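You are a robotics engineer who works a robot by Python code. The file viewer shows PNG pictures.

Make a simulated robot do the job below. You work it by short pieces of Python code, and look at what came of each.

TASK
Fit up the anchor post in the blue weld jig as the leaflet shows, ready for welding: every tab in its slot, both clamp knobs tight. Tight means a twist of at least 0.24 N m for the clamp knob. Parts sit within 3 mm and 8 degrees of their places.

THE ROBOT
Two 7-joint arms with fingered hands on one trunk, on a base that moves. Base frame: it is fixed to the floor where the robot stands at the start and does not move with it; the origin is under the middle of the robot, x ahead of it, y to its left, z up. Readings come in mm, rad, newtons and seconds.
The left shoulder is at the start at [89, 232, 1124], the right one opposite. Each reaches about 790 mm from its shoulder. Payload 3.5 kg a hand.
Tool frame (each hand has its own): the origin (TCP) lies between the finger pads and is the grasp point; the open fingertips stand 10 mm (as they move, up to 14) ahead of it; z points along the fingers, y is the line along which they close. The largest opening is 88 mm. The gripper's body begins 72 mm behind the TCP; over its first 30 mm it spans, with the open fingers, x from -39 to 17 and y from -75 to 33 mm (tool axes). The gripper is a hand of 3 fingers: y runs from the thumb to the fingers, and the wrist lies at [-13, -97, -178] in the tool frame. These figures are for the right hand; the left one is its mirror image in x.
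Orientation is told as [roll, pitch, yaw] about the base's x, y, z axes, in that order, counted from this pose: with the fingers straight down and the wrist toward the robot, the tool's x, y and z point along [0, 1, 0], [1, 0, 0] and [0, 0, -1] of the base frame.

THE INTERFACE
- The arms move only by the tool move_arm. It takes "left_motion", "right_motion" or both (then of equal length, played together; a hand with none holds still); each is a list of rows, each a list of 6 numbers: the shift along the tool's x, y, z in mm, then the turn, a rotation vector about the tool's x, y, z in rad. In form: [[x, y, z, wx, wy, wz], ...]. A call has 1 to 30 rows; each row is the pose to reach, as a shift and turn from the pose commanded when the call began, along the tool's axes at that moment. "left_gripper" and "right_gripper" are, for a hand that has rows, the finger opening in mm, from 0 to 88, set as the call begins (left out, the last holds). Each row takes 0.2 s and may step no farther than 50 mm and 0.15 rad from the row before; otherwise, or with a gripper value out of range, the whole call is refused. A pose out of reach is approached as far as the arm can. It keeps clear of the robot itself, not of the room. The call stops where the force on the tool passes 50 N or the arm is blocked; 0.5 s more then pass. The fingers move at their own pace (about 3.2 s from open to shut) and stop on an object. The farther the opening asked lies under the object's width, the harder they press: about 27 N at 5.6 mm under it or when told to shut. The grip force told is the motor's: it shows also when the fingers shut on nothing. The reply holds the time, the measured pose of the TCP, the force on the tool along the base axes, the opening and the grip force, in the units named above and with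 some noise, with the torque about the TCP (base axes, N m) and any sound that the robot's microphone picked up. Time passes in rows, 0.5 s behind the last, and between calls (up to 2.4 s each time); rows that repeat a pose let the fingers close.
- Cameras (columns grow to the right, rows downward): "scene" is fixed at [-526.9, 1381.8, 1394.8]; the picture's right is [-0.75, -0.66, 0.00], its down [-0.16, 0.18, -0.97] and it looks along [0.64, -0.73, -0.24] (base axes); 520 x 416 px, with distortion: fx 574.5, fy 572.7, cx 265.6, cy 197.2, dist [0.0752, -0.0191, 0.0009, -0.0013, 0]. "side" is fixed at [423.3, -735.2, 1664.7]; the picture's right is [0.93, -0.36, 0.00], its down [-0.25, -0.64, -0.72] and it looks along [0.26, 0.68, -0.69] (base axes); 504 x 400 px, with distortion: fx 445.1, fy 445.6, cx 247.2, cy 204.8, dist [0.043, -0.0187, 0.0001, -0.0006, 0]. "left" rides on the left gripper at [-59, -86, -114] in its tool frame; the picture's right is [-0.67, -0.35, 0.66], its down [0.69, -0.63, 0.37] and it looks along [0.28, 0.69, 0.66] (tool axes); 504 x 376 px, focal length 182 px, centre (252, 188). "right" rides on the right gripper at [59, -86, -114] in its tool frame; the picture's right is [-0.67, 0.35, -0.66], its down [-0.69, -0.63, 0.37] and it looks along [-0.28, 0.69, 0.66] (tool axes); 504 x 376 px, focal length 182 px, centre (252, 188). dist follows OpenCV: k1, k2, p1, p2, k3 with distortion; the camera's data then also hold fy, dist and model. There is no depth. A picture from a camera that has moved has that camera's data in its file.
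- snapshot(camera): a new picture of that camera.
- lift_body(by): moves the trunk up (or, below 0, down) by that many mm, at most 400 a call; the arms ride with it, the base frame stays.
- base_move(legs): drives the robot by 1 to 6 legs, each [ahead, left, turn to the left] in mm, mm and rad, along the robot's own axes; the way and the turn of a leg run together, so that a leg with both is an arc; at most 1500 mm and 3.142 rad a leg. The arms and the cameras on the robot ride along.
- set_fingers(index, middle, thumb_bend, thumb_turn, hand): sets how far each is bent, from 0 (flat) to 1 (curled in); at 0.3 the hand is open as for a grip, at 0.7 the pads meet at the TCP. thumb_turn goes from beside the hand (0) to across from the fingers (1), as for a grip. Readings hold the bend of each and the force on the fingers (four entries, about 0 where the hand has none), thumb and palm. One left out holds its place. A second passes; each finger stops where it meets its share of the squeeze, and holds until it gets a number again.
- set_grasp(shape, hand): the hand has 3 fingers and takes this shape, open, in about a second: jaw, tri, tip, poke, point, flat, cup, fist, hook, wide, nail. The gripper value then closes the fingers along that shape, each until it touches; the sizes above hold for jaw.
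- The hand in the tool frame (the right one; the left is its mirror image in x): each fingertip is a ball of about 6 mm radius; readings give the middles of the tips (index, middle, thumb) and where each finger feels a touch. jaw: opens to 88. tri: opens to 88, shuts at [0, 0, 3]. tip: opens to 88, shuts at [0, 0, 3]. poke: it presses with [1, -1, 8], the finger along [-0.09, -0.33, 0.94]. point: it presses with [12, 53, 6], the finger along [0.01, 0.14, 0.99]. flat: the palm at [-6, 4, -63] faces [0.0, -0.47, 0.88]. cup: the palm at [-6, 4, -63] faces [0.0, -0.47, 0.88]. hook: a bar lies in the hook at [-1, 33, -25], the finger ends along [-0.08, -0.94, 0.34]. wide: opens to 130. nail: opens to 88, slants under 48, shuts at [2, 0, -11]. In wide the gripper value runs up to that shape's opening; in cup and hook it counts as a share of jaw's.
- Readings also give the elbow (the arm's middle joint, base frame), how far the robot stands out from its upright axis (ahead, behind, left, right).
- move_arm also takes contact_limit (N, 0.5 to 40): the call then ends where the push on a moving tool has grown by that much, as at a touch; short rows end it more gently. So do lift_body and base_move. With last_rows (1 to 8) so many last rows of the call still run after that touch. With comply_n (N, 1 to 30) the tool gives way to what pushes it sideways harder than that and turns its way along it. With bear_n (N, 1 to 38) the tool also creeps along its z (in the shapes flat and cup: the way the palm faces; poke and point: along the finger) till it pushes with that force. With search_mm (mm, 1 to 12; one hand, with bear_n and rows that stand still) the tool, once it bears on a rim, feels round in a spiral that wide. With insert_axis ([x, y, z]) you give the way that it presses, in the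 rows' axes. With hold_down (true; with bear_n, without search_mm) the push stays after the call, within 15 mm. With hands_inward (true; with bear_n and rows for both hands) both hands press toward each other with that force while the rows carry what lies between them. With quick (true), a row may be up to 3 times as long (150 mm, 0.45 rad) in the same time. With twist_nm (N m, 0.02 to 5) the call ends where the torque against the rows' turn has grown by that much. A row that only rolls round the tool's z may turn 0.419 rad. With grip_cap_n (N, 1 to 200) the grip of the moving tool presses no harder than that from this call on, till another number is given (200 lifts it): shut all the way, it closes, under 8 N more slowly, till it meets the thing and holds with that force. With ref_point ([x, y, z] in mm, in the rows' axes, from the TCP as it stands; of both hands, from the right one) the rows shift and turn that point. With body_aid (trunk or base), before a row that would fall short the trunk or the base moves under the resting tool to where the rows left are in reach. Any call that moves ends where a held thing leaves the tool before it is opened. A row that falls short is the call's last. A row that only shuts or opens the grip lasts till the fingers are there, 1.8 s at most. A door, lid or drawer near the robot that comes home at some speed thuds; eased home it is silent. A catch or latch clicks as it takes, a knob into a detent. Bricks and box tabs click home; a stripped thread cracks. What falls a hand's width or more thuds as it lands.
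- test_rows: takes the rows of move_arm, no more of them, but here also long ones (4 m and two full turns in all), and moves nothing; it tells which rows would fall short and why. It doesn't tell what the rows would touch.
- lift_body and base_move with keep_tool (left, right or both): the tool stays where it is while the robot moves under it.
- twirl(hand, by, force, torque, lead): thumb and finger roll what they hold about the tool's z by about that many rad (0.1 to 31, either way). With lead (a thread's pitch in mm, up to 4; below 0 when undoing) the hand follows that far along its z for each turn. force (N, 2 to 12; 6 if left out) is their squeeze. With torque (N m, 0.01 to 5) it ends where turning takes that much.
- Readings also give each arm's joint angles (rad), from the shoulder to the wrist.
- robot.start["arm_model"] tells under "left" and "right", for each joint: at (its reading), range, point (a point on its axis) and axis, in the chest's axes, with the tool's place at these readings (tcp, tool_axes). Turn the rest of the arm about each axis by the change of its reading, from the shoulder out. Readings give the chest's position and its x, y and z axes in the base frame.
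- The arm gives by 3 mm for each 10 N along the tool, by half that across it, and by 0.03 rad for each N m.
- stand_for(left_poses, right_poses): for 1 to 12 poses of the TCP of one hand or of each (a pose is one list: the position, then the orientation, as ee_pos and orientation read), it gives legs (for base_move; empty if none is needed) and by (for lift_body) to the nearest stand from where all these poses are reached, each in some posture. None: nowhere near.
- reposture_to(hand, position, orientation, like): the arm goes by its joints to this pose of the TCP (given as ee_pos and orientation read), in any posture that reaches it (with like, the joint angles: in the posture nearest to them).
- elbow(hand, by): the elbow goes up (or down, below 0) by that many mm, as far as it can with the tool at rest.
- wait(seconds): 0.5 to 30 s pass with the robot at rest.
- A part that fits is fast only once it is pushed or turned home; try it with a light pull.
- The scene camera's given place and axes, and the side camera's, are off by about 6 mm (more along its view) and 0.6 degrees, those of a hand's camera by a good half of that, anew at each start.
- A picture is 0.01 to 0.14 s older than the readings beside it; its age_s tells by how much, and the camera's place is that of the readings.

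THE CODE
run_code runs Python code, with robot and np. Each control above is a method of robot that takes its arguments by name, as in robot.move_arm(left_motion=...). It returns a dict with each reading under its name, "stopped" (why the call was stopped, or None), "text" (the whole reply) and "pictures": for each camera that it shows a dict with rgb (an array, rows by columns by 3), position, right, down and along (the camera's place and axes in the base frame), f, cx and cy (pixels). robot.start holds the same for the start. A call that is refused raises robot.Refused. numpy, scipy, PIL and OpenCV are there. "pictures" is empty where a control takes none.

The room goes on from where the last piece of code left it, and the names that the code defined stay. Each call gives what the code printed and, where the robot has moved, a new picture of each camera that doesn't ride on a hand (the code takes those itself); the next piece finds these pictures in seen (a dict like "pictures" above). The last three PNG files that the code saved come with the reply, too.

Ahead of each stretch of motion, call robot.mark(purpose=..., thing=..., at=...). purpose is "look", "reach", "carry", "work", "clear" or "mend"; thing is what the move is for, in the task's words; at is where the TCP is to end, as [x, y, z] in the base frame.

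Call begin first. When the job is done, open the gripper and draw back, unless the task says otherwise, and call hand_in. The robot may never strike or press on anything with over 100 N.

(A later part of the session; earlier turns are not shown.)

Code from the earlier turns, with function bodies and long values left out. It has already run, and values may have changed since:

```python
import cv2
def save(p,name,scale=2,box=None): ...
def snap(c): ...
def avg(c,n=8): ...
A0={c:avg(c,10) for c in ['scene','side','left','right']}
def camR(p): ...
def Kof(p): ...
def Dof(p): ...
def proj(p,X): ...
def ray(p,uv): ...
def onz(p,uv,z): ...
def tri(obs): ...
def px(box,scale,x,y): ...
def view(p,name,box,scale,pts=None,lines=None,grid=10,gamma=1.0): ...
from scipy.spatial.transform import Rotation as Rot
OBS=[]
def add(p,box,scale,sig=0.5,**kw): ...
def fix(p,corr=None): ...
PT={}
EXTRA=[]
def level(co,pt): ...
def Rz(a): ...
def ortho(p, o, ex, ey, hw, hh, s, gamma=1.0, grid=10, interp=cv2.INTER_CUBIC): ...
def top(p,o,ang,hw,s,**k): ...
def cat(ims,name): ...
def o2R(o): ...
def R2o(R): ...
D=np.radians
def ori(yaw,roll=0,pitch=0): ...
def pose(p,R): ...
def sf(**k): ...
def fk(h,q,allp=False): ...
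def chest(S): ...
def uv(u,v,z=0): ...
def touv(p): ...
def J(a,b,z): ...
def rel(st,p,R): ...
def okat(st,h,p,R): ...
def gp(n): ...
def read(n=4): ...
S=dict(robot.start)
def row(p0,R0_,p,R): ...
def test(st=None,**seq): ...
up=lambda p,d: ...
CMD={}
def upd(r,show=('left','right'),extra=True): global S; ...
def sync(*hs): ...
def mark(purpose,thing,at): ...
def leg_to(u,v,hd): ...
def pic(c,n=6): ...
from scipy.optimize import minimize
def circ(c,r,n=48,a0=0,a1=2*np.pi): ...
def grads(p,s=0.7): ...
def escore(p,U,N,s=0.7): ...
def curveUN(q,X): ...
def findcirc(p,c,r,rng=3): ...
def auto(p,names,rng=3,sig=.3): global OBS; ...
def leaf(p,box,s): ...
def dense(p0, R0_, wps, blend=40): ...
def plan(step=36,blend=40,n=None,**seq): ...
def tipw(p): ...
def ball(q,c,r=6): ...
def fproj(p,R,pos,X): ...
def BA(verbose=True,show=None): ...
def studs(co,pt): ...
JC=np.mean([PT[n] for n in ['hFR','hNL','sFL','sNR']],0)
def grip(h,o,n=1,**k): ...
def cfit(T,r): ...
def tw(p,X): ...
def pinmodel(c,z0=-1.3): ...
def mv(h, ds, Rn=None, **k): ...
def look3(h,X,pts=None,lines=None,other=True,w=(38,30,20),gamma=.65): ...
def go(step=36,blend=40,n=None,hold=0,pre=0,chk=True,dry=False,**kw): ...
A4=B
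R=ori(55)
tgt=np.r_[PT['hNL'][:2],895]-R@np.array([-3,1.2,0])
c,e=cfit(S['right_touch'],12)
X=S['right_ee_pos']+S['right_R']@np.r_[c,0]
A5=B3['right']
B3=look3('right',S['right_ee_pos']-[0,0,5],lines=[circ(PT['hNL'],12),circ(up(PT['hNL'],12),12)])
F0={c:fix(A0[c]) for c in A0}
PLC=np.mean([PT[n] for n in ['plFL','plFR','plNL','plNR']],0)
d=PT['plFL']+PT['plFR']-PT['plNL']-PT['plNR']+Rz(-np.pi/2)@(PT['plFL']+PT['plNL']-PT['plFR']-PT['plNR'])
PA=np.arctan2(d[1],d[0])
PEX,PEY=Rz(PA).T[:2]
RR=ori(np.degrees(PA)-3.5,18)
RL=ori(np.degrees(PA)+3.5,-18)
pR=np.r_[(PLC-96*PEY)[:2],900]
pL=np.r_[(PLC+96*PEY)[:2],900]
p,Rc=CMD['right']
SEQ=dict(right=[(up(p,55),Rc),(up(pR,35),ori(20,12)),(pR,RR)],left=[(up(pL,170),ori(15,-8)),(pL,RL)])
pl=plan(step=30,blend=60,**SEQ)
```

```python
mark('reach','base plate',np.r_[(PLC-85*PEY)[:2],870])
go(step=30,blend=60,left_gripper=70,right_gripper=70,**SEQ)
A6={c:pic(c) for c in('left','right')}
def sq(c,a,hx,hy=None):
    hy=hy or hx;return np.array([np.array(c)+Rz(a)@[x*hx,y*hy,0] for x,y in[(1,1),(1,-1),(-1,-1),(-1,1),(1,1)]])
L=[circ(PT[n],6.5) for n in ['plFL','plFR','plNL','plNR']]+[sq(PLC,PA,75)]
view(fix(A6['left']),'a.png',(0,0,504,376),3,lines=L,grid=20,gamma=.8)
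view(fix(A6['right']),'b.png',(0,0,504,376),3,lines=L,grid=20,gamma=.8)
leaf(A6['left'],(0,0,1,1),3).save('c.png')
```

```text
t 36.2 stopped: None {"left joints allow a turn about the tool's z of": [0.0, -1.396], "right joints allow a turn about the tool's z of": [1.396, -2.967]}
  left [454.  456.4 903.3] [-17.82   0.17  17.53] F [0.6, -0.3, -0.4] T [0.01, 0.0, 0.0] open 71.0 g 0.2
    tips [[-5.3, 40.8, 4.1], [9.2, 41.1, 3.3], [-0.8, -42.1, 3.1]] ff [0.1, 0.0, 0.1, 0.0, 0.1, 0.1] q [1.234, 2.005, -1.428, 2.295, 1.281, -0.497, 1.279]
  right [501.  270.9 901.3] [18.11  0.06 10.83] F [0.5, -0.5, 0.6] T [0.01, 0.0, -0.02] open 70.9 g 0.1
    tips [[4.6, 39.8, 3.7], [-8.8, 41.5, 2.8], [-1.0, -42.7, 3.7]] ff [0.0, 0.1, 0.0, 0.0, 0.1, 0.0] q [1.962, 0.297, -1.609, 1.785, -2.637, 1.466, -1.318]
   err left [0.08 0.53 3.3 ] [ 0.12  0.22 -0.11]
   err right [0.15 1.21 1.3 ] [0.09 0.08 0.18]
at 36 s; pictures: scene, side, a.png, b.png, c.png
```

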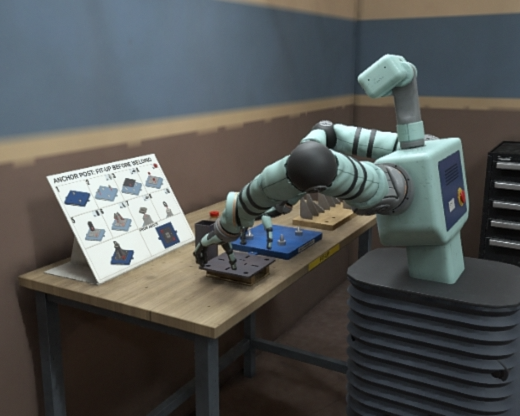

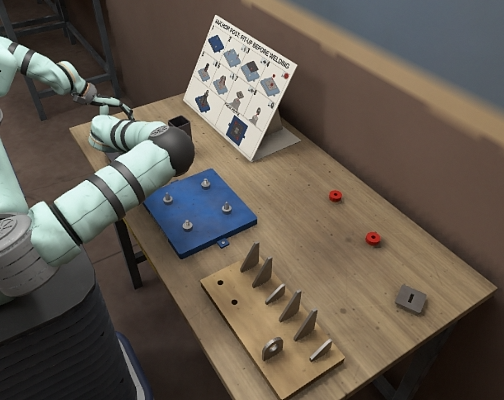

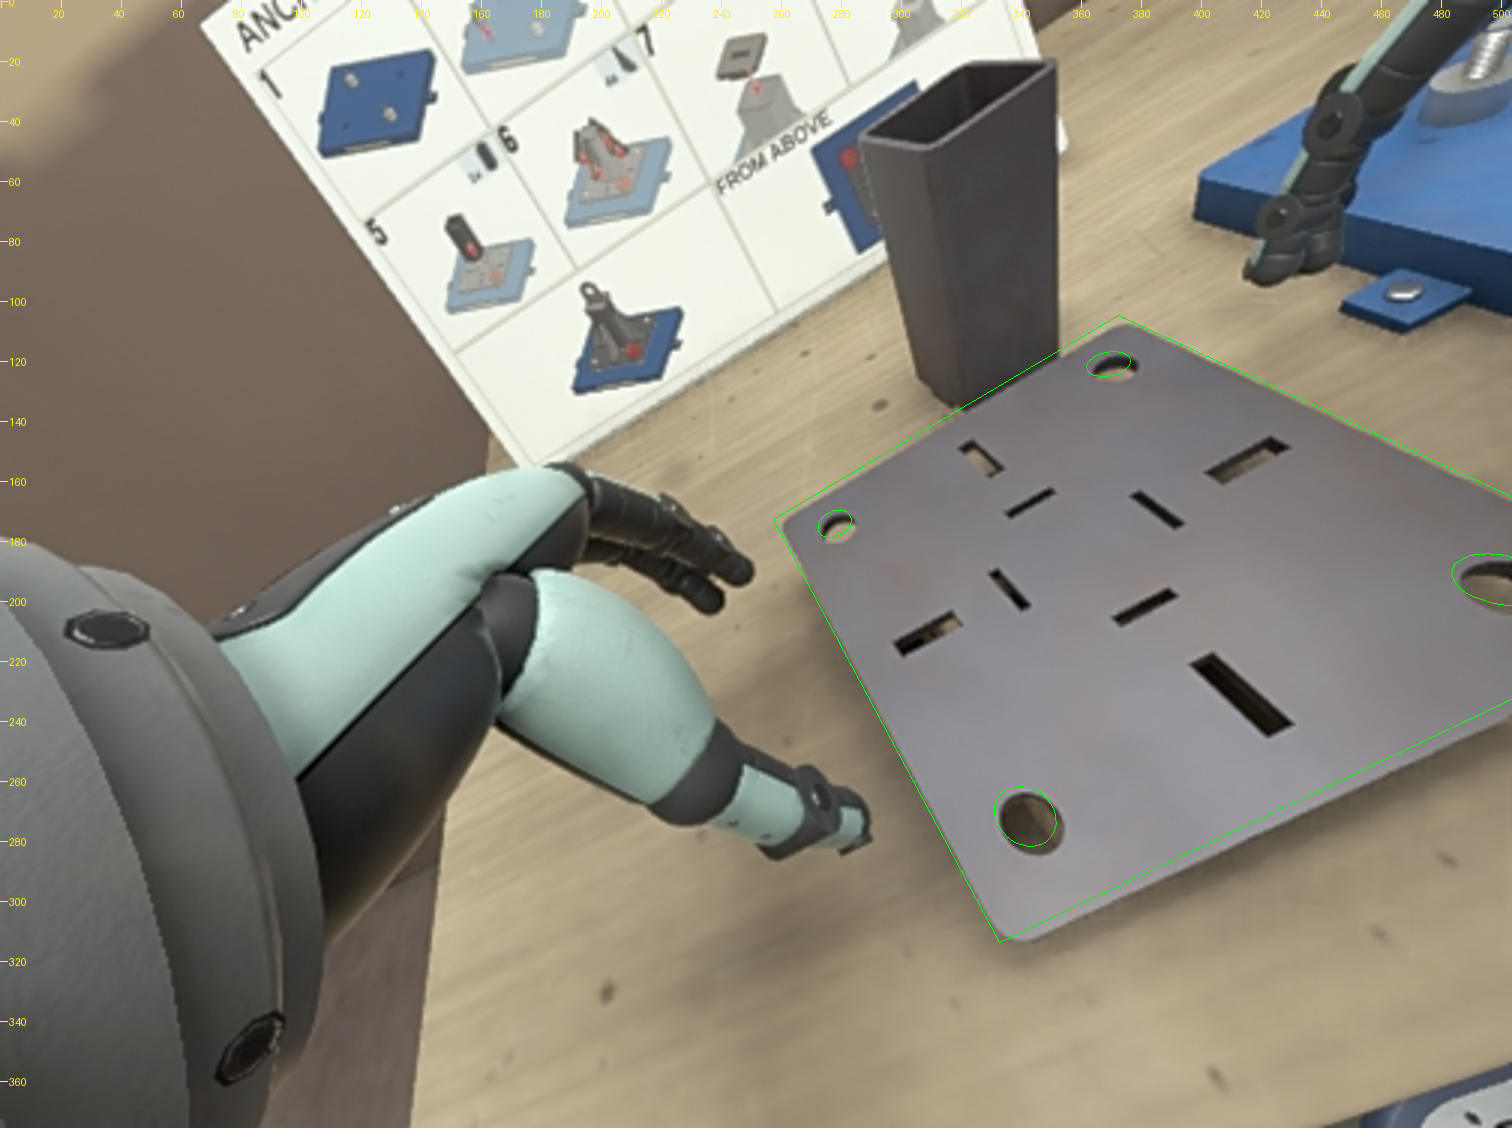

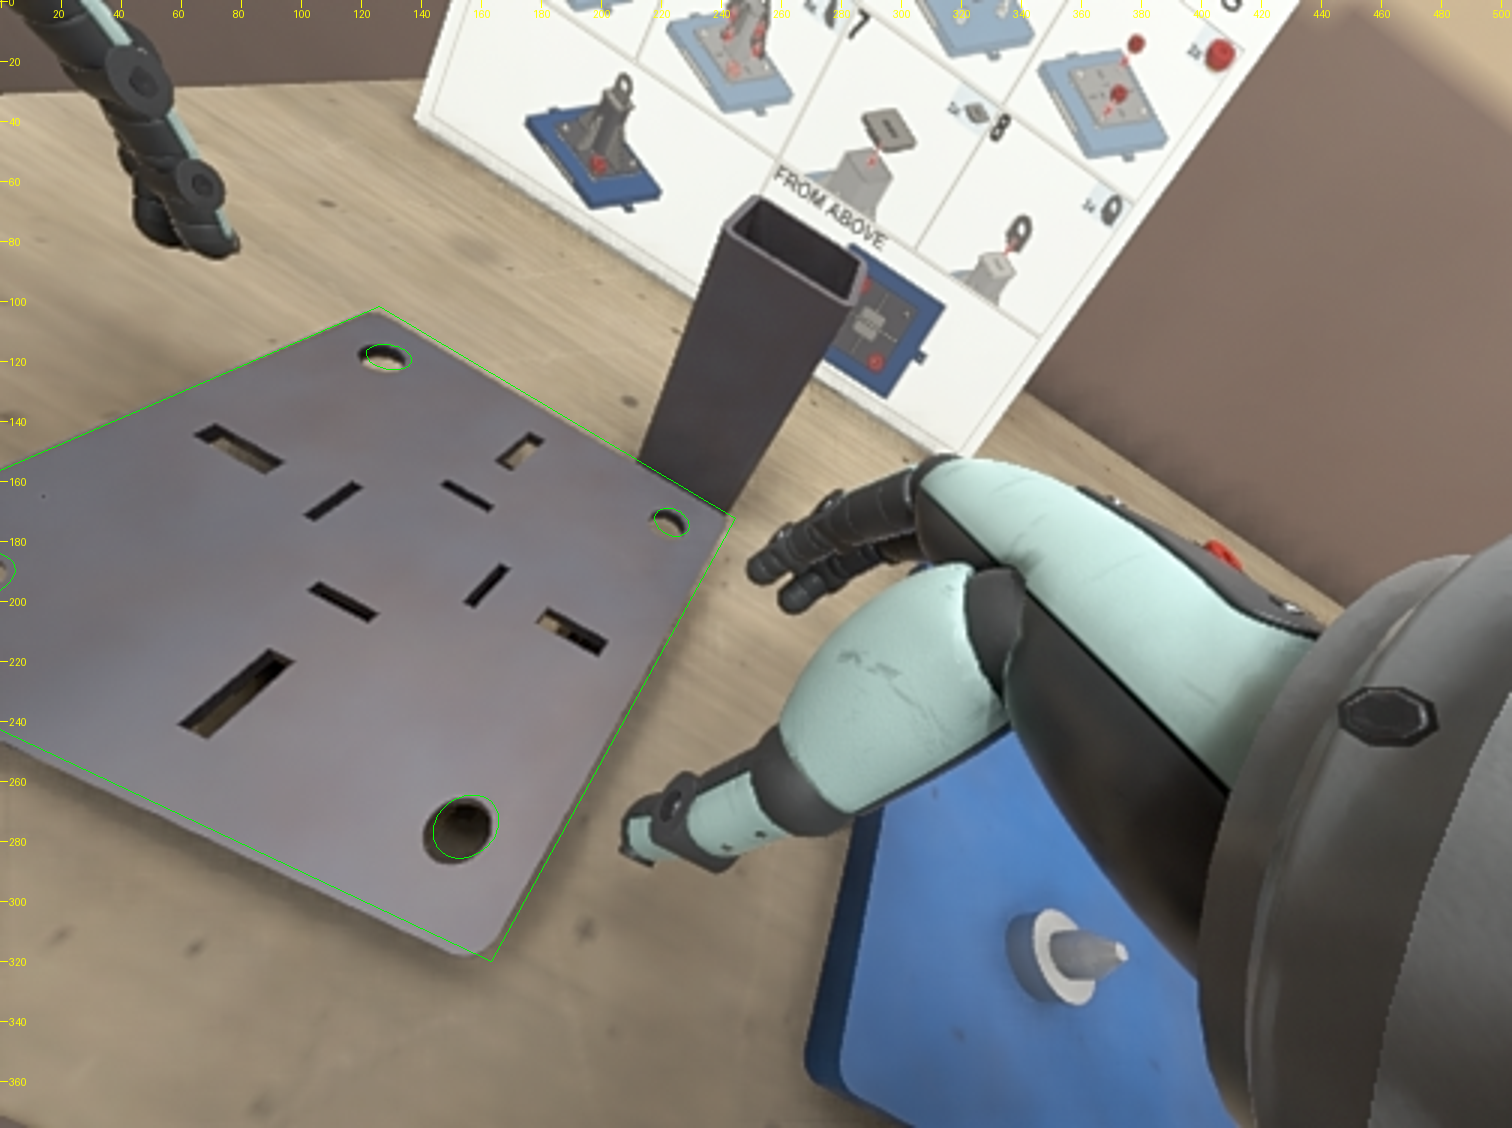

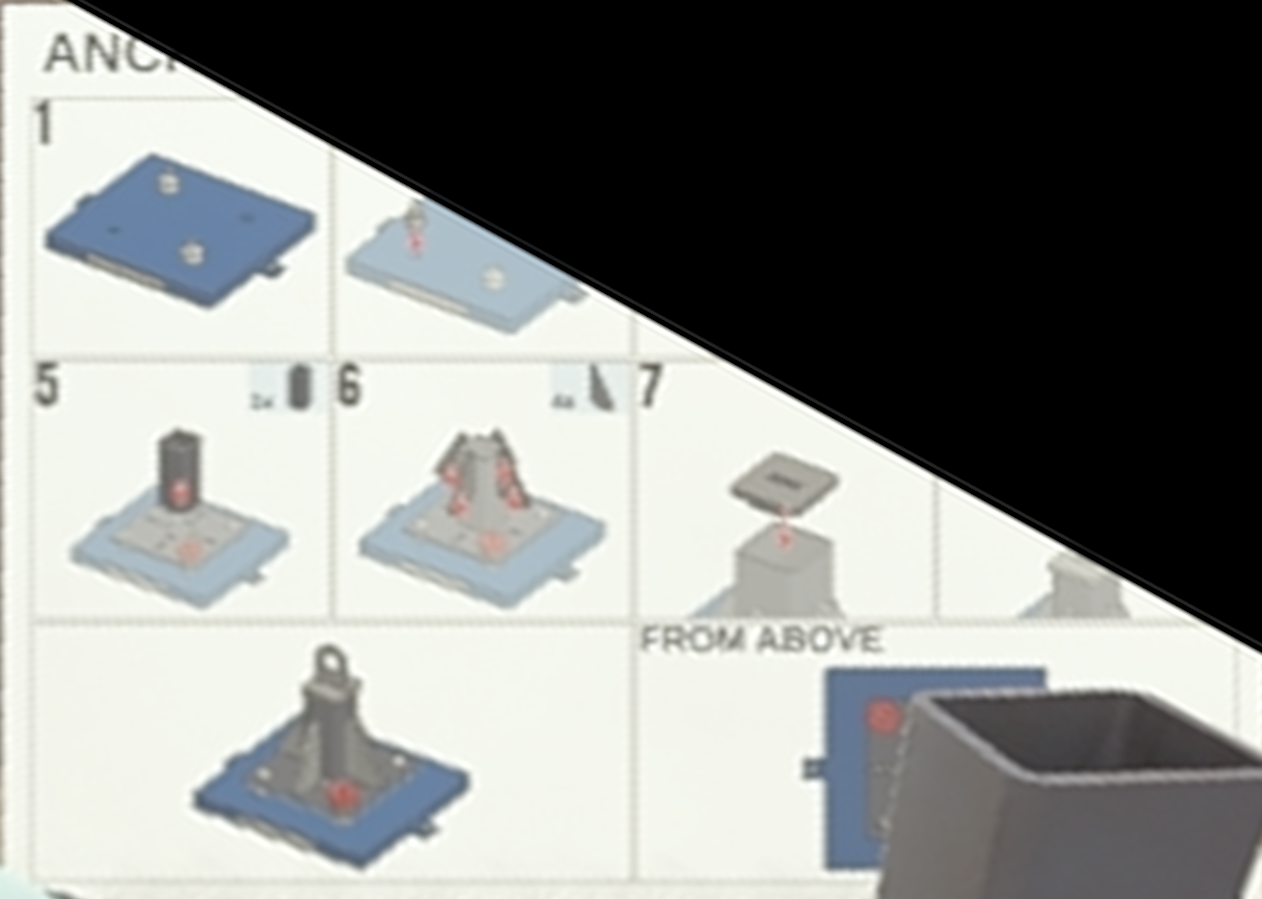

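```python
for c in A6: p=A6[c];print(c,p['R'].T@(p['position']-p['tcp']))
auto(A6['left'],['plFL','plFR','plNL'],4);auto(A6['right'],['plFL','plFR','plNR'],4)
auto(A4,['p2c'],2);auto(A5,['hNL'],2,sig=.6)
add(A6['left'],(0,0),3,sig=.6,lf0=(200,24),lf3=(531,468));add(A6['right'],(0,0),3,sig=.6,lf3=(413,123))
def zc(co,pt): return [(pt['hFR'][2]-859.6)/.5,(pt['sNR'][2]-pt['hFR'][2]-12)/.2,(np.linalg.norm(pt['hFR']-pt['hNL'])-112*2**.5)/.2,(np.linalg.norm(pt['plFR']-pt['plNL'])-112*2**.5)/.2]+list((pt['plNR']+pt['plFL']-pt['plFR']-pt['plNL'])[:2]/.1)+list((Rz(np.pi/2)@(pt['plFR']-pt['plNL'])-(pt['plFL']-pt['plNR']))[:2]/.1)
EXTRA.append(zc)
BA(show=['hFR','hNL','sNR','sFL','plFL','plFR','plNL','plNR'])
PLC=np.mean([PT[n] for n in ['plFL','plFR','plNL','plNR']],0)
d=PT['plFL']+PT['plFR']-PT['plNL']-PT['plNR']+Rz(-np.pi/2)@(PT['plFL']+PT['plNL']-PT['plFR']-PT['plNR']);PA=np.arctan2(d[1],d[0]);PEX,PEY=Rz(PA).T[:2];print(PLC,np.degrees(PA))
cat([top(fix(A6[c]),PLC,PA,80,5.5,gamma=.7) for c in A6],'a.png')
q=fix(A6['left']);view(q,'b.png',(215,165,275,225),12,gamma=.5,lines=[ball(q,c) for c in tipw(A6['left'])])
cat([top(fix(A6[c]),[614,346.5,955],D(19),40,8,gamma=.7) for c in A6],'c.png')
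```

```text
left [ -58.66  -87.74 -113.01]
right [  59.49  -87.32 -114.18]
left plFL [1.07 1.34] 11.4
left plFR [2.16 1.31] 12.5
left plNL [2.   2.32] 15.7
right plFL [-2.52  0.15] 13.7
right plFR [-1.57  0.35] 10.5
right plNR [-3.1   1.67] 17.9
right p2c [0.21 0.76] 6.2
right hNL [0.41 0.97] 11.0
cost 54.969683595431334 245
scene [2.44 1.03 3.82] [-0.38  0.21  0.25] sd [2.93 2.98 4.44] [0.09 0.09 0.15]
side [-0.84 -0.67  3.9 ] [0.36 0.57 0.24] sd [2.48 2.61 2.6 ] [0.14 0.13 0.12]
left [ 1.34 -0.96  1.33] [ 0.24 -0.53  0.27] sd [0.73 0.7  0.83] [0.09 0.11 0.08]
right [0.06 0.19 6.39] [0.01 0.17 0.24] sd [0.47 0.47 0.79] [0.09 0.08 0.07]
hFR [653.5   47.7  859.37] [649.29 -88.08] [0.69 0.47 0.47] 1.0
hNL [520.62 133.68 859.51] [536.99  23.45] [0.68 0.47 0.61] 0.8
sNR [544.09  24.24 871.36] [537.39 -88.47] [0.68 0.46 0.5 ] 0.5
sFL [630.06 157.14 871.26] [648.92  23.84] [0.69 0.48 0.55] 0.7
plFL [517.15 431.52 875.72] [595.02 315.61] [0.73 0.53 0.66] 0.6
plFR [544.6  322.99 875.9 ] [599.5  203.75] [0.71 0.51 0.67] 0.6
plNL [408.59 404.07 875.86] [483.13 311.14] [0.71 0.54 0.73] 0.8
plNR [436.04 295.54 875.85] [487.61 199.27] [0.69 0.51 0.73] 0.7
pic err [0.2  0.13 0.   0.   0.17 0.07 0.27 0.21 0.34 0.23 0.15 0.15] [1.29 0.61 0.   0.   1.15 0.44 0.64 0.26 0.78 0.5  0.27 0.28]
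[476.6  363.53 875.83] 14.192419832156997
at 36 s; pictures: a.png, b.png, c.png
```

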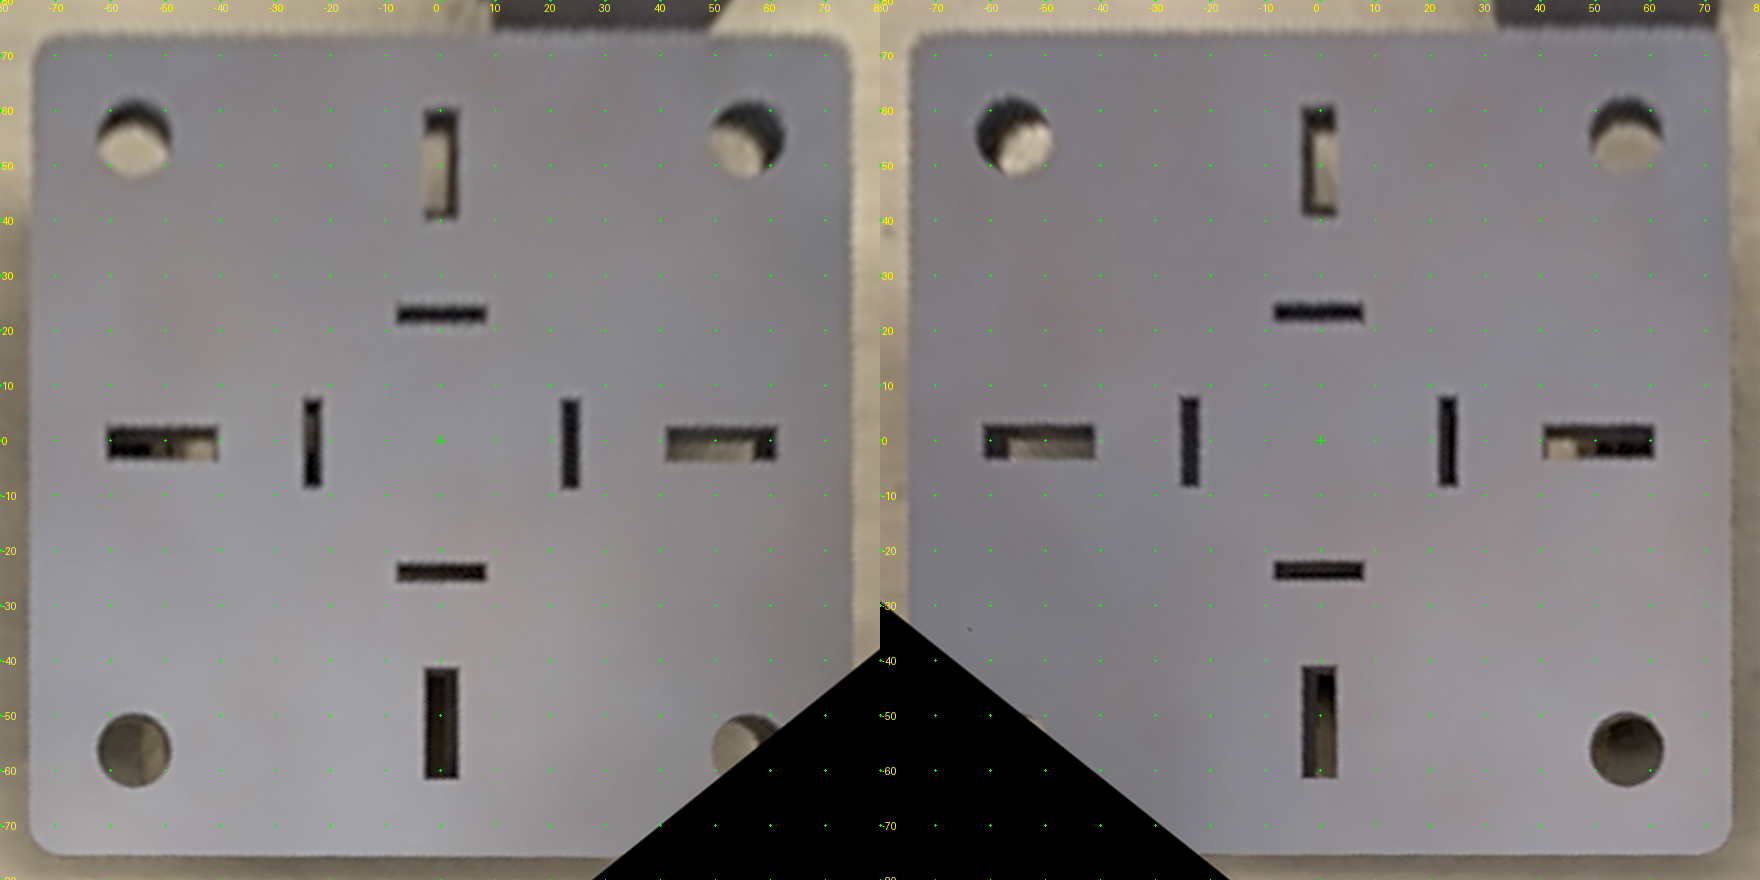

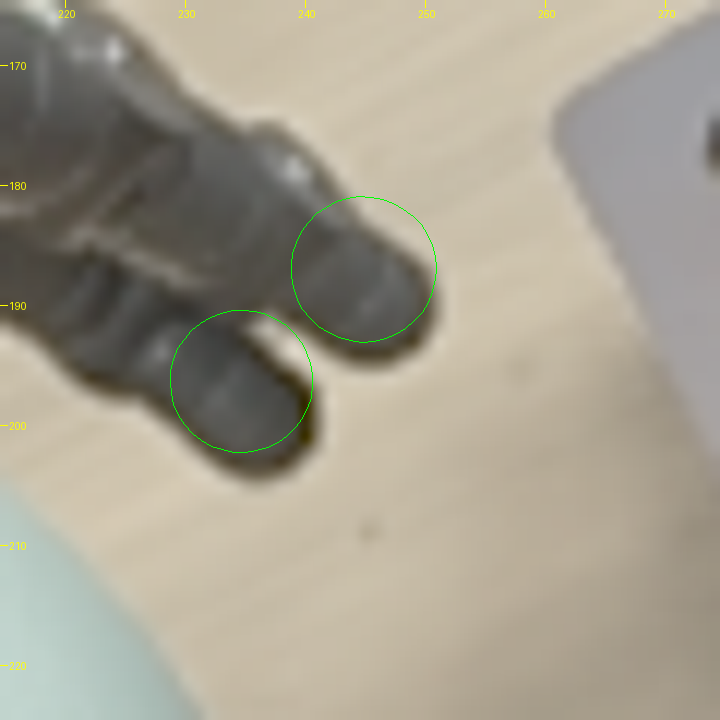

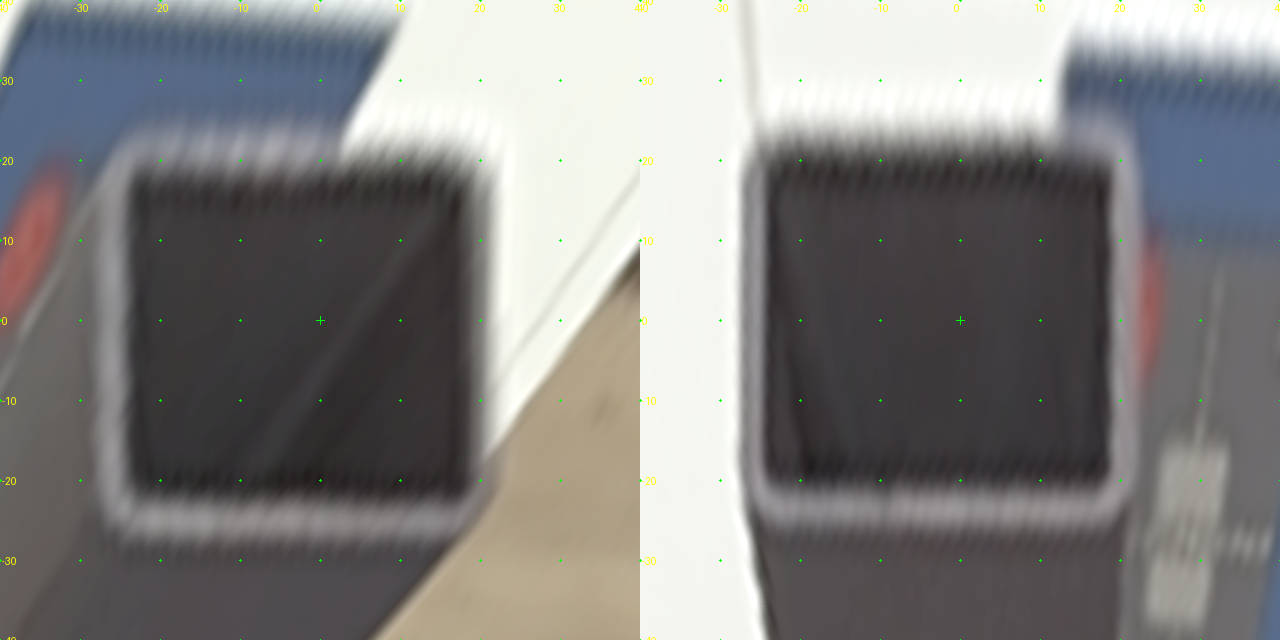

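```python
MOUNT={'left':np.array([-59,-86,-114.]),'right':np.array([59,-86,-114.6])}
def ctcp(p): return p['position']-p['R']@MOUNT[p['cam']]
POST=np.array([612.6,348.8,955.])
RR=ori(np.degrees(PA)-3.5,18);RL=ori(np.degrees(PA)+3.3,-18)
pR=np.r_[(PLC-87*PEY+1.0*PEX)[:2],871.3];pL=np.r_[(PLC+87*PEY+1.0*PEX)[:2],871.5]
mark('reach','base plate',pR)
go(right=[(pR-4*PEY+[0,0,6],RR),(pR,RR)],left=[(pL+4*PEY+[0,0,6],RL),(pL,RL)],n=5,hold=1)
def tipsplate(c=None,a=None):
    c=PLC if c is None else c;a=PA if a is None else a
    for h in('left','right'):
        print(h,[Rz(-a)@(S[h+'_ee_pos']+S[h+'_R']@t-c) for t in S[h+'_fingertips']],'touch',[None if t is None else Rz(-a)@(S[h+'_ee_pos']+S[h+'_R']@t-c) for t in S.get(h+'_touch',[])])
tipsplate()
B={c:pic(c,4) for c in('left','right')}
for c in B: print(ctcp(B[c])-B[c]['tcp'])
L=[sq(PLC,PA,75),sq(up(PLC,-6),PA,75)]
view(fix(B['left']),'a.png',(180,0,504,330),3,lines=L,grid=20,gamma=.7)
view(fix(B['right']),'b.png',(0,0,324,330),3,lines=L,grid=20,gamma=.7)
```

```text
t 37.9 stopped: None {"left joints allow a turn about the tool's z of": [0.175, -1.396], "right joints allow a turn about the tool's z of": [1.047, -3.142]}
  left [457.5 447.  869.4] [-17.82   0.17  17.53] F [-0.6, 0.3, -0.3] T [0.0, 0.0, 0.02] open 71.0 g 0.0
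    tips [[-5.3, 40.8, 4.1], [9.2, 41.1, 3.3], [-0.8, -42.1, 3.1]] ff [0.0, 0.0, 0.0, 0.1, 0.1, 0.0] q [1.18, 1.92, -1.464, 2.283, 1.002, -0.478, 1.504]
  right [498.6 279.  869.3] [18.11  0.06 10.83] F [0.1, 0.4, 1.3] T [0.05, 0.02, 0.01] open 70.9 g 0.1
    tips [[4.6, 39.8, 3.7], [-8.8, 41.5, 2.8], [-1.0, -42.7, 3.7]] ff [0.0, 0.0, 0.0, 0.0, 0.0, 0.0] q [1.951, 0.23, -1.688, 1.723, -2.648, 1.393, -1.237]
   err left [ 1.26 -1.12 -2.1 ] [0.12 0.22 0.04]
   err right [-0.3  -0.43 -2.  ] [0.09 0.08 0.14]
left [array([43.04, 81.69, -8.84]), array([ 42.51,  95.73, -12.51]), array([-39.99,  81.44,  -9.01])] touch []
right [array([ 40.66, -84.17,  -8.66]), array([ 41.59, -97.26, -11.97]), array([-42.01, -84.64, -10.32])] touch []
[0.03 1.29 0.26]
[1.29 1.93 0.25]
at 38 s; pictures: scene, side, a.png, b.png
```

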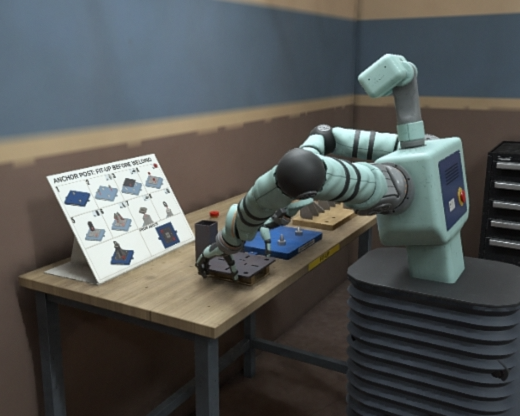

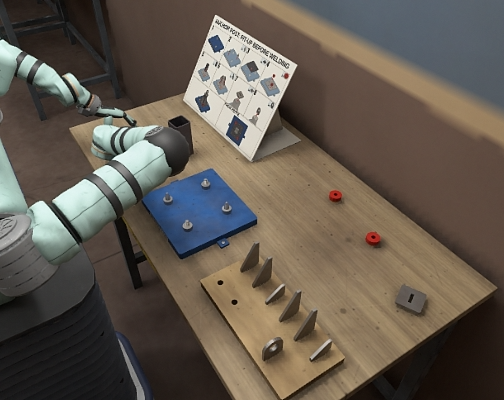

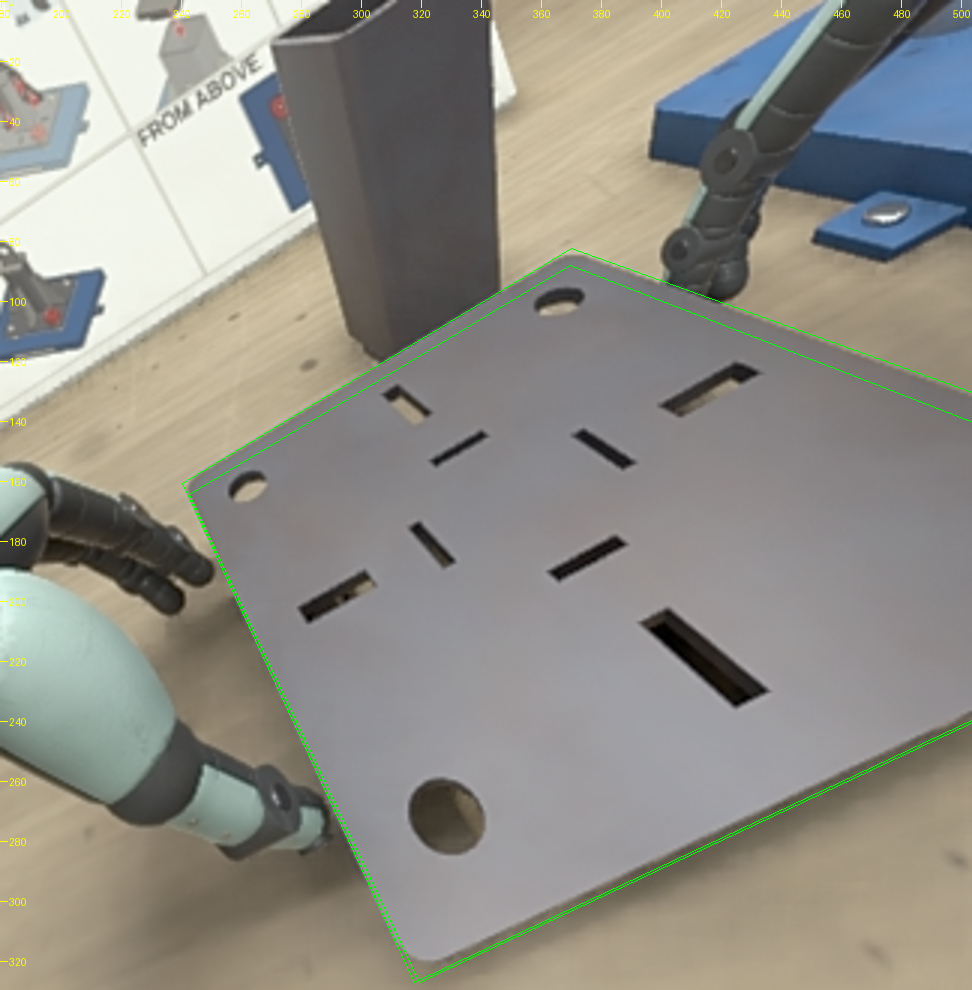

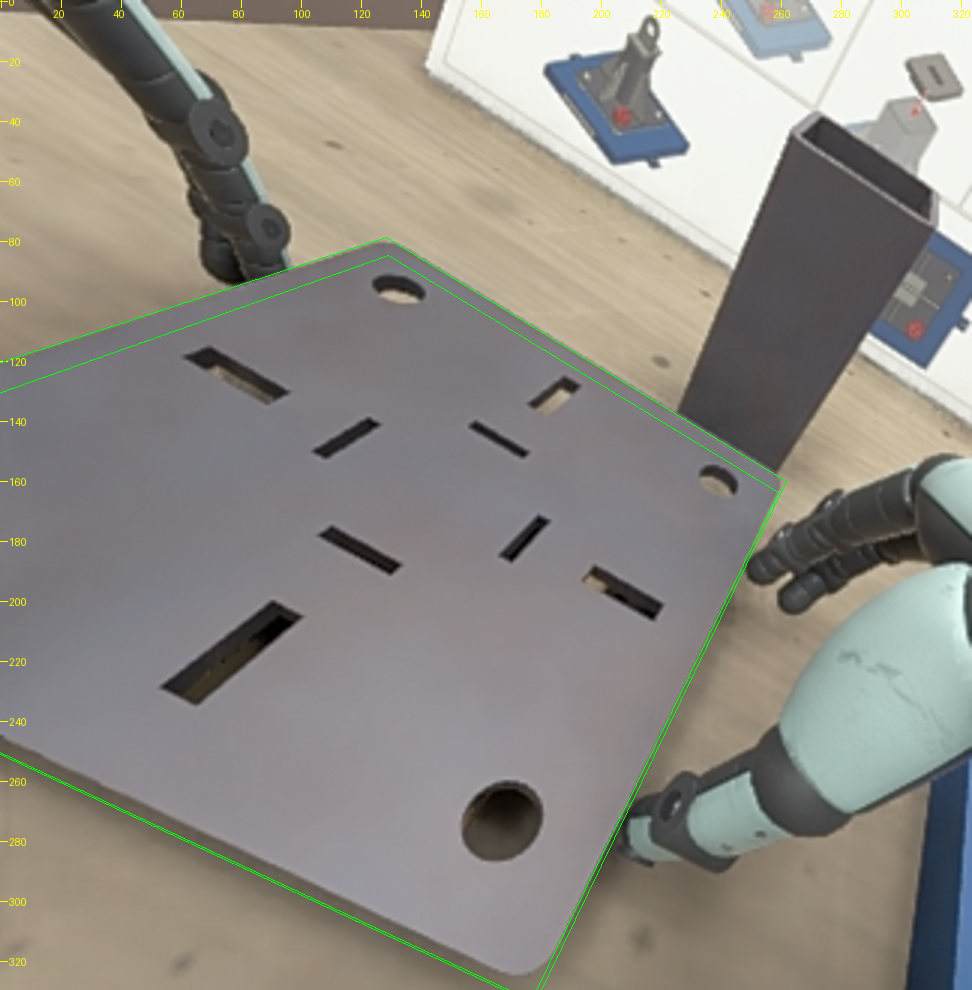

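```python
A7=B
for c in('left','right'): A0[c]['tcp']=np.array(robot.start[c+'_ee_pos']);A0[c]['R']=o2R(robot.start[c+'_orientation']);A0[c]['tips']=np.array(robot.start[c+'_fingertips'])
auto(A7['left'],['plFL','plFR','plNL'],5);auto(A7['right'],['plFL','plFR','plNR'],5)
HP=list({id(o[0]):o[0] for o in OBS if o[0]['cam'] in('left','right')}.values())
MR={c:Rot.from_matrix([camR(p)@p['R'] for p in HP if p['cam']==c]).mean().as_matrix() for c in('left','right')}
MOUNT={c:np.mean([p['R'].T@(p['position']-p['tcp']) for p in HP if p['cam']==c],0) for c in('left','right')};print(MOUNT)
def setpose(p,w,wr=None):
    wr=w if wr is None else wr
    if 'raw' not in p: p['raw']=(p['position'].copy(),camR(p))
    c=p['cam'];p['position']=(1-w)*p['raw'][0]+w*(p['tcp']+p['R']@MOUNT[c])
    Rt=MR[c]@p['R'].T;d=Rot.from_matrix(Rt@p['raw'][1].T).as_rotvec()
    p['right'],p['down'],p['along']=Rot.from_rotvec(wr*d).as_matrix()@p['raw'][1]
for w,wr in((0,0),(1,1),(1,0),(.5,.5)):
    for p in HP:setpose(p,w,wr)
    print('---',w,wr);BA(show=['hFR','plNR'])
```

```text
left plFL [-0.06 -0.31] 12.8
left plFR [-0.96  0.44] 13.3
left plNL [-1.37 -2.16] 16.4
right plFL [ 0.76 -0.51] 14.3
right plFR [-0.47 -1.11] 11.6
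right plNR [ 0.5  -3.66] 17.7
{'left': array([ -58.81,  -85.82, -113.55]), 'right': array([  59.22,  -85.88, -114.7 ])}
--- 0 0
cost 66.20942021581507 257
scene [1.07 1.84 2.66] [-0.41  0.17  0.19] sd [2.84 3.01 4.39] [0.1  0.09 0.15]
side [-1.36 -0.34  3.44] [0.34 0.51 0.23] sd [2.47 2.6  2.59] [0.14 0.13 0.12]
left [ 1.21 -0.92  1.59] [ 0.16 -0.53  0.25] sd [0.64 0.64 0.81] [0.08 0.1  0.07]
right [0.3  0.38 6.57] [-0.    0.15  0.19] sd [0.48 0.46 0.78] [0.09 0.08 0.07]
hFR [654.03  47.59 859.36] [649.79 -88.3 ] [0.69 0.45 0.47] 1.1
plNR [436.95 295.92 875.43] [488.58 199.46] [0.69 0.47 0.7 ] 1.9
pic err [0.19 0.13 0.   0.   0.17 0.09 0.25 0.25 0.47 0.54 0.14 0.15 0.43 0.58] [1.28 0.58 0.   0.   0.9  0.45 0.78 0.47 1.14 0.75 0.25 0.28 0.21 0.43]
--- 1 1
cost 73.6480366157012 257
scene [1.98 1.84 3.33] [-0.42  0.19  0.16] sd [2.88 3.01 4.43] [0.1  0.09 0.15]
side [-2.83 -0.36  3.66] [0.34 0.43 0.26] sd [2.52 2.6  2.6 ] [0.14 0.13 0.12]
left [ 2.54 -0.76  1.07] [ 0.05 -0.38  0.27] sd [0.67 0.61 0.79] [0.08 0.1  0.07]
right [0.57 0.41 6.18] [-0.01  0.09  0.26] sd [0.45 0.46 0.77] [0.09 0.08 0.07]
hFR [654.    47.09 859.57] [649.66 -88.78] [0.66 0.45 0.46] 1.2
plNR [437.15 294.77 875.74] [488.54 198.3 ] [0.66 0.46 0.69] 1.3
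pic err [0.42 0.13 0.   0.   0.55 0.32 0.58 0.31 0.26 0.44 0.32 0.05 0.92 0.41] [1.18 0.63 0.   0.   0.85 1.61 0.6  0.99 0.61 0.59 0.52 0.11 0.84 0.47]
--- 1 0
cost 74.1280060299747 257
scene [1.9  2.01 4.16] [-0.43  0.18  0.15] sd [2.88 3.02 4.45] [0.1  0.09 0.15]
side [-2.29 -0.61  3.46] [0.35 0.46 0.25] sd [2.5  2.61 2.6 ] [0.14 0.13 0.12]
left [ 2.53 -0.47  1.29] [-0.01 -0.41  0.31] sd [0.67 0.62 0.79] [0.08 0.11 0.07]
right [0.71 0.3  6.22] [0.04 0.12 0.23] sd [0.44 0.46 0.77] [0.09 0.08 0.07]
hFR [653.9   47.06 859.6 ] [649.56 -88.79] [0.66 0.44 0.46] 1.0
plNR [437.17 294.74 875.7 ] [488.55 198.26] [0.66 0.45 0.69] 1.6
pic err [0.49 0.13 0.   0.   0.52 0.24 0.57 0.27 0.35 0.34 0.23 0.07 0.97 0.54] [2.17 0.5  0.   0.   1.19 0.87 0.82 0.62 0.8  0.45 0.4  0.14 0.76 0.64]
--- 0.5 0.5
cost 57.28045553873871 257
scene [1.54 1.84 3.05] [-0.41  0.18  0.18] sd [2.84 3.   4.41] [0.1  0.09 0.15]
side [-2.05 -0.38  3.54] [0.34 0.47 0.25] sd [2.48 2.59 2.59] [0.14 0.13 0.12]
left [ 1.79 -0.86  1.38] [ 0.11 -0.46  0.27] sd [0.62 0.6  0.78] [0.08 0.1  0.07]
right [0.45 0.41 6.39] [-0.01  0.11  0.23] sd [0.46 0.45 0.77] [0.09 0.08 0.06]
hFR [654.04  47.32 859.47] [649.75 -88.56] [0.66 0.44 0.46] 1.1
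plNR [437.06 295.32 875.59] [488.57 198.85] [0.65 0.45 0.68] 0.6
pic err [0.31 0.12 0.   0.   0.34 0.17 0.32 0.25 0.11 0.28 0.15 0.1  0.42 0.12] [1.29 0.54 0.   0.   0.41 0.98 0.42 0.73 0.33 0.39 0.27 0.2  0.35 0.05]
at 38 s; pictures: none, as the robot has not moved
```

```python
_pic=pic
def pic(c,n=6):
    p=_pic(c,n)
    if c in('left','right'): setpose(p,.5)
    return p
def geo():
    global PLC,PA,PEX,PEY,JC,JA2
    PLC=np.mean([PT[n] for n in ['plFL','plFR','plNL','plNR']],0)
    d=PT['plFL']+PT['plFR']-PT['plNL']-PT['plNR']+Rz(-np.pi/2)@(PT['plFL']+PT['plNL']-PT['plFR']-PT['plNR']);PA=np.arctan2(d[1],d[0]);PEX,PEY=Rz(PA).T[:2]
    JC=np.mean([PT[n] for n in ['hFR','hNL','sFL','sNR']],0);JC[2]=859.6
    d=PT['sFL']+PT['hFR']-PT['hNL']-PT['sNR'];JA2=np.arctan2(d[1],d[0]);print(PLC,np.degrees(PA),JC,np.degrees(JA2))
geo()
mark('work','base plate',S['right_ee_pos']+4*PEY)
def refp(X): return [float(v) for v in S['right_R'].T@(X-S['right_ee_pos'])]
r=upd(robot.move_arm(left_motion=[[0]*6]*6,right_motion=[[0]*6]*6,hands_inward=True,bear_n=17,ref_point=refp(up(PLC,-4))));sync();tipsplate()
```

```text
[477.68 363.27 875.59] 14.140232253090902 [587.59  90.36 859.6 ] 12.080364164027543
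t 39.6 stopped: None {'left_mean force': [-2.76, 8.84, 0.29], 'left_touch': [[-6.1, 41.0, 2.5], None, [-0.7, -42.4, 0.4]], 'right_mean force': [2.09, -10.25, -0.47], 'right_touch': [[4.9, 40.3, 0.1], None, [0.5, -42.2, -1.1]], "left joints allow a turn about the tool's z of": [0.175, -1.222], "right joints allow a turn about the tool's z of": [0.873, -2.967]}
  left [458.4 439.5 870.4] [-18.05   0.    17.82] F [-3.8, 14.9, 0.7] T [-0.04, 0.02, 0.04] open 69.9 g 0.1
    tips [[-2.3, 41.5, 2.8], [9.2, 41.1, 3.3], [3.3, -42.4, 2.7]] ff [8.4, 0.1, 0.0, 0.0, 7.2, 0.0] q [1.176, 1.904, -1.452, 2.302, 0.956, -0.511, 1.58]
  right [496.3 288.4 869.3] [17.82  0.34 10.37] F [2.9, -19.1, -0.8] T [0.02, 0.05, 0.0] open 69.8 g 0.0
    tips [[1.8, 41.1, 2.9], [-8.8, 41.5, 2.8], [-3.6, -41.9, 1.3]] ff [9.3, 0.0, 0.0, 0.0, 8.7, 0.1] q [1.955, 0.197, -1.684, 1.679, -2.628, 1.395, -1.25]
left [array([41.53, 78.24, -7.14]), array([ 40.44,  88.97, -11.17]), array([-42.54,  78.2 ,  -8.78])] touch [array([41.26, 74.7 , -5.67]), None, array([-42.34,  75.12,  -5.35])]
right [array([ 40.93, -77.26,  -8.74]), array([ 40.65, -87.39, -11.89]), array([-42.26, -77.42,  -8.37])] touch [array([ 40.29, -75.12,  -5.12]), None, array([-42.33, -74.24,  -4.83])]
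at 40 s; pictures: scene, side
```

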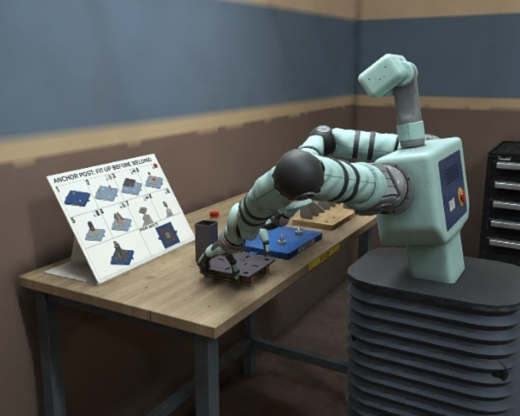

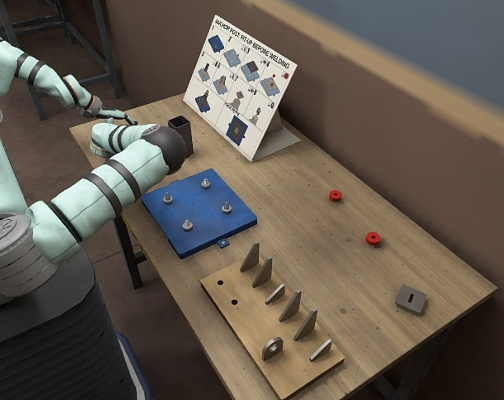

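```python
def both(X,ds,rots=None,bear=18,dry=False,**k):
    rots=rots if rots is not None else [np.zeros(3)]*len(ds)
    m={h+'_motion':[[float(v) for v in np.r_[S[h+'_R'].T@np.array(d,float),S[h+'_R'].T@np.array(w,float)]] for d,w in zip(ds,rots)] for h in('left','right')}
    if dry: print(robot.test_rows(**m,ref_point=refp(X))['text']);return
    r=upd(robot.move_arm(**m,hands_inward=True,bear_n=bear,ref_point=refp(X),**k));sync();return r
mark('carry','base plate',J(0,-78,872))
both(up(PLC,-4),[[0,0,z] for z in(2,6,11,16,20)]);tipsplate(up(PLC,20))
def seg(a,b,n): return np.array(a,float)+np.linspace(0,1,n)[:,None]*(np.array(b,float)-np.array(a,float))
def rect(cx,cy,hx,hy,z=0,inset=.8,n=5):
    return [seg([cx-hx+inset,cy+s*hy,z],[cx+hx-inset,cy+s*hy,z],max(3,int(hx/1.2))) for s in(1,-1)]+[seg([cx+s*hx,cy-hy+inset,z],[cx+s*hx,cy+hy-inset,z],max(3,int(hy/1.2))) for s in(1,-1)]
PLM=[circ([a,b,0],6.6,24) for a in(56,-56) for b in(56,-56)]
for s in(1,-1): PLM+=rect(s*51,0,10.2,3.2)+rect(0,s*51,3.2,10.2)+rect(s*23.5,0,1.7,8.2)+rect(0,s*23.5,8.2,1.7)
def fitpose(pics,model,p0,R0_,free=(0,1,2,3,4,5),scales=(2.5,1.3,.7),prior=None,mask=None):
    models=model if isinstance(model,dict) else {id(p):model for p in pics}
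    dat=[]
    for p in pics:
        m=models[id(p)];q=fix(p);dat.append((p,camR(q),q['position'],np.concatenate(m),np.concatenate([np.gradient(c,axis=0) for c in m])))
    sc=np.array([1,1,1,.015,.015,.015]);free=list(free)
    def ps(y):
        x=np.zeros(6);x[free]=y;x*=sc;return p0+x[:3],cv2.Rodrigues(x[3:])[0]@R0_
    def f(y,s):
        t,R=ps(y);tot=0
        for p,Rc,pos,X,T in dat:
            Xw=X@R.T+t;U=fproj(p,Rc,pos,Xw);V=fproj(p,Rc,pos,Xw+.01*T@R.T)-U;V/=np.linalg.norm(V,axis=1)[:,None]+1e-12
            H,W=p['rgb'].shape[:2];ok=(U[:,0]>2)&(U[:,0]<W-3)&(U[:,1]>2)&(U[:,1]<H-3)
            tot+=escore(p,U[ok],np.c_[-V[ok,1],V[ok,0]],s)
        return -tot
    y=np.zeros(len(free))
    for s in scales:
        y=minimize(f,y,args=(s,),method='Nelder-Mead',options=dict(xatol=.02,fatol=1e-4,maxiter=1500,initial_simplex=y+np.r_[np.zeros((1,len(free))),np.eye(len(free))*s*.6])).x
    t,R=ps(y);print('fit',t,np.degrees(Rot.from_matrix(R).as_euler('xyz')),'score',round(-f(y,scales[-1])/len(pics),2));return t,R
def place(model,t,R): return [c@R.T+t for c in model]
B={c:pic(c,4) for c in('left','right')}
t,Rp=fitpose(list(B.values()),PLM,up(PLC,18),Rz(PA))
view(fix(B['left']),'a.png',(180,0,504,330),2,lines=place(PLM,t,Rp),grid=20,gamma=.7)
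```

```text
t 41.1 stopped: None {'left_touch': [[-3.6, 41.3, 3.9], None, [2.6, -40.1, 3.8]], 'right_touch': [[5.4, 39.4, 0.6], None, [0.4, -36.6, 4.0]], "left joints allow a turn about the tool's z of": [0.175, -1.222], "right joints allow a turn about the tool's z of": [0.873, -2.793]}
  left [461.  440.  888.4] [-17.88   0.11  17.99] F [-2.2, 11.3, -4.4] T [0.09, 0.02, 0.16] open 71.2 g 4.6
    tips [[-1.0, 41.8, 2.6], [9.5, 39.4, 3.3], [6.6, -39.2, 3.0]] ff [8.5, 0.0, 0.0, 0.1, 4.5, 0.0] q [1.21, 1.941, -1.424, 2.321, 1.089, -0.541, 1.499]
  right [497.7 290.3 887. ] [17.76  0.34 10.2 ] F [2.4, -12.2, -4.4] T [-0.05, 0.04, -0.19] open 65.0 g 3.2
    tips [[3.2, 39.3, 3.4], [-8.4, 37.6, 3.3], [-5.3, -35.8, 3.2]] ff [8.9, 0.1, 0.0, 0.1, 3.9, 0.0] q [1.991, 0.218, -1.66, 1.696, -2.592, 1.408, -1.271]
left [array([44.39, 79.54, -9.44]), array([ 41.33,  89.13, -13.32]), array([-36.91,  81.19, -11.99])] touch [array([44.08, 76.64, -9.88]), None, array([-37.54,  77.09, -11.52])]
right [array([ 41.06, -74.28, -11.08]), array([ 38.58, -85.21, -14.52]), array([-34.44, -77.25, -13.04])] touch [array([ 41.26, -73.05,  -7.75]), None, array([-34.84, -71.54, -12.05])]
fit [478.15 365.69 891.14] [-0.32 -2.24 13.61] score 15.46
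at 41 s; pictures: scene, side, a.png
```

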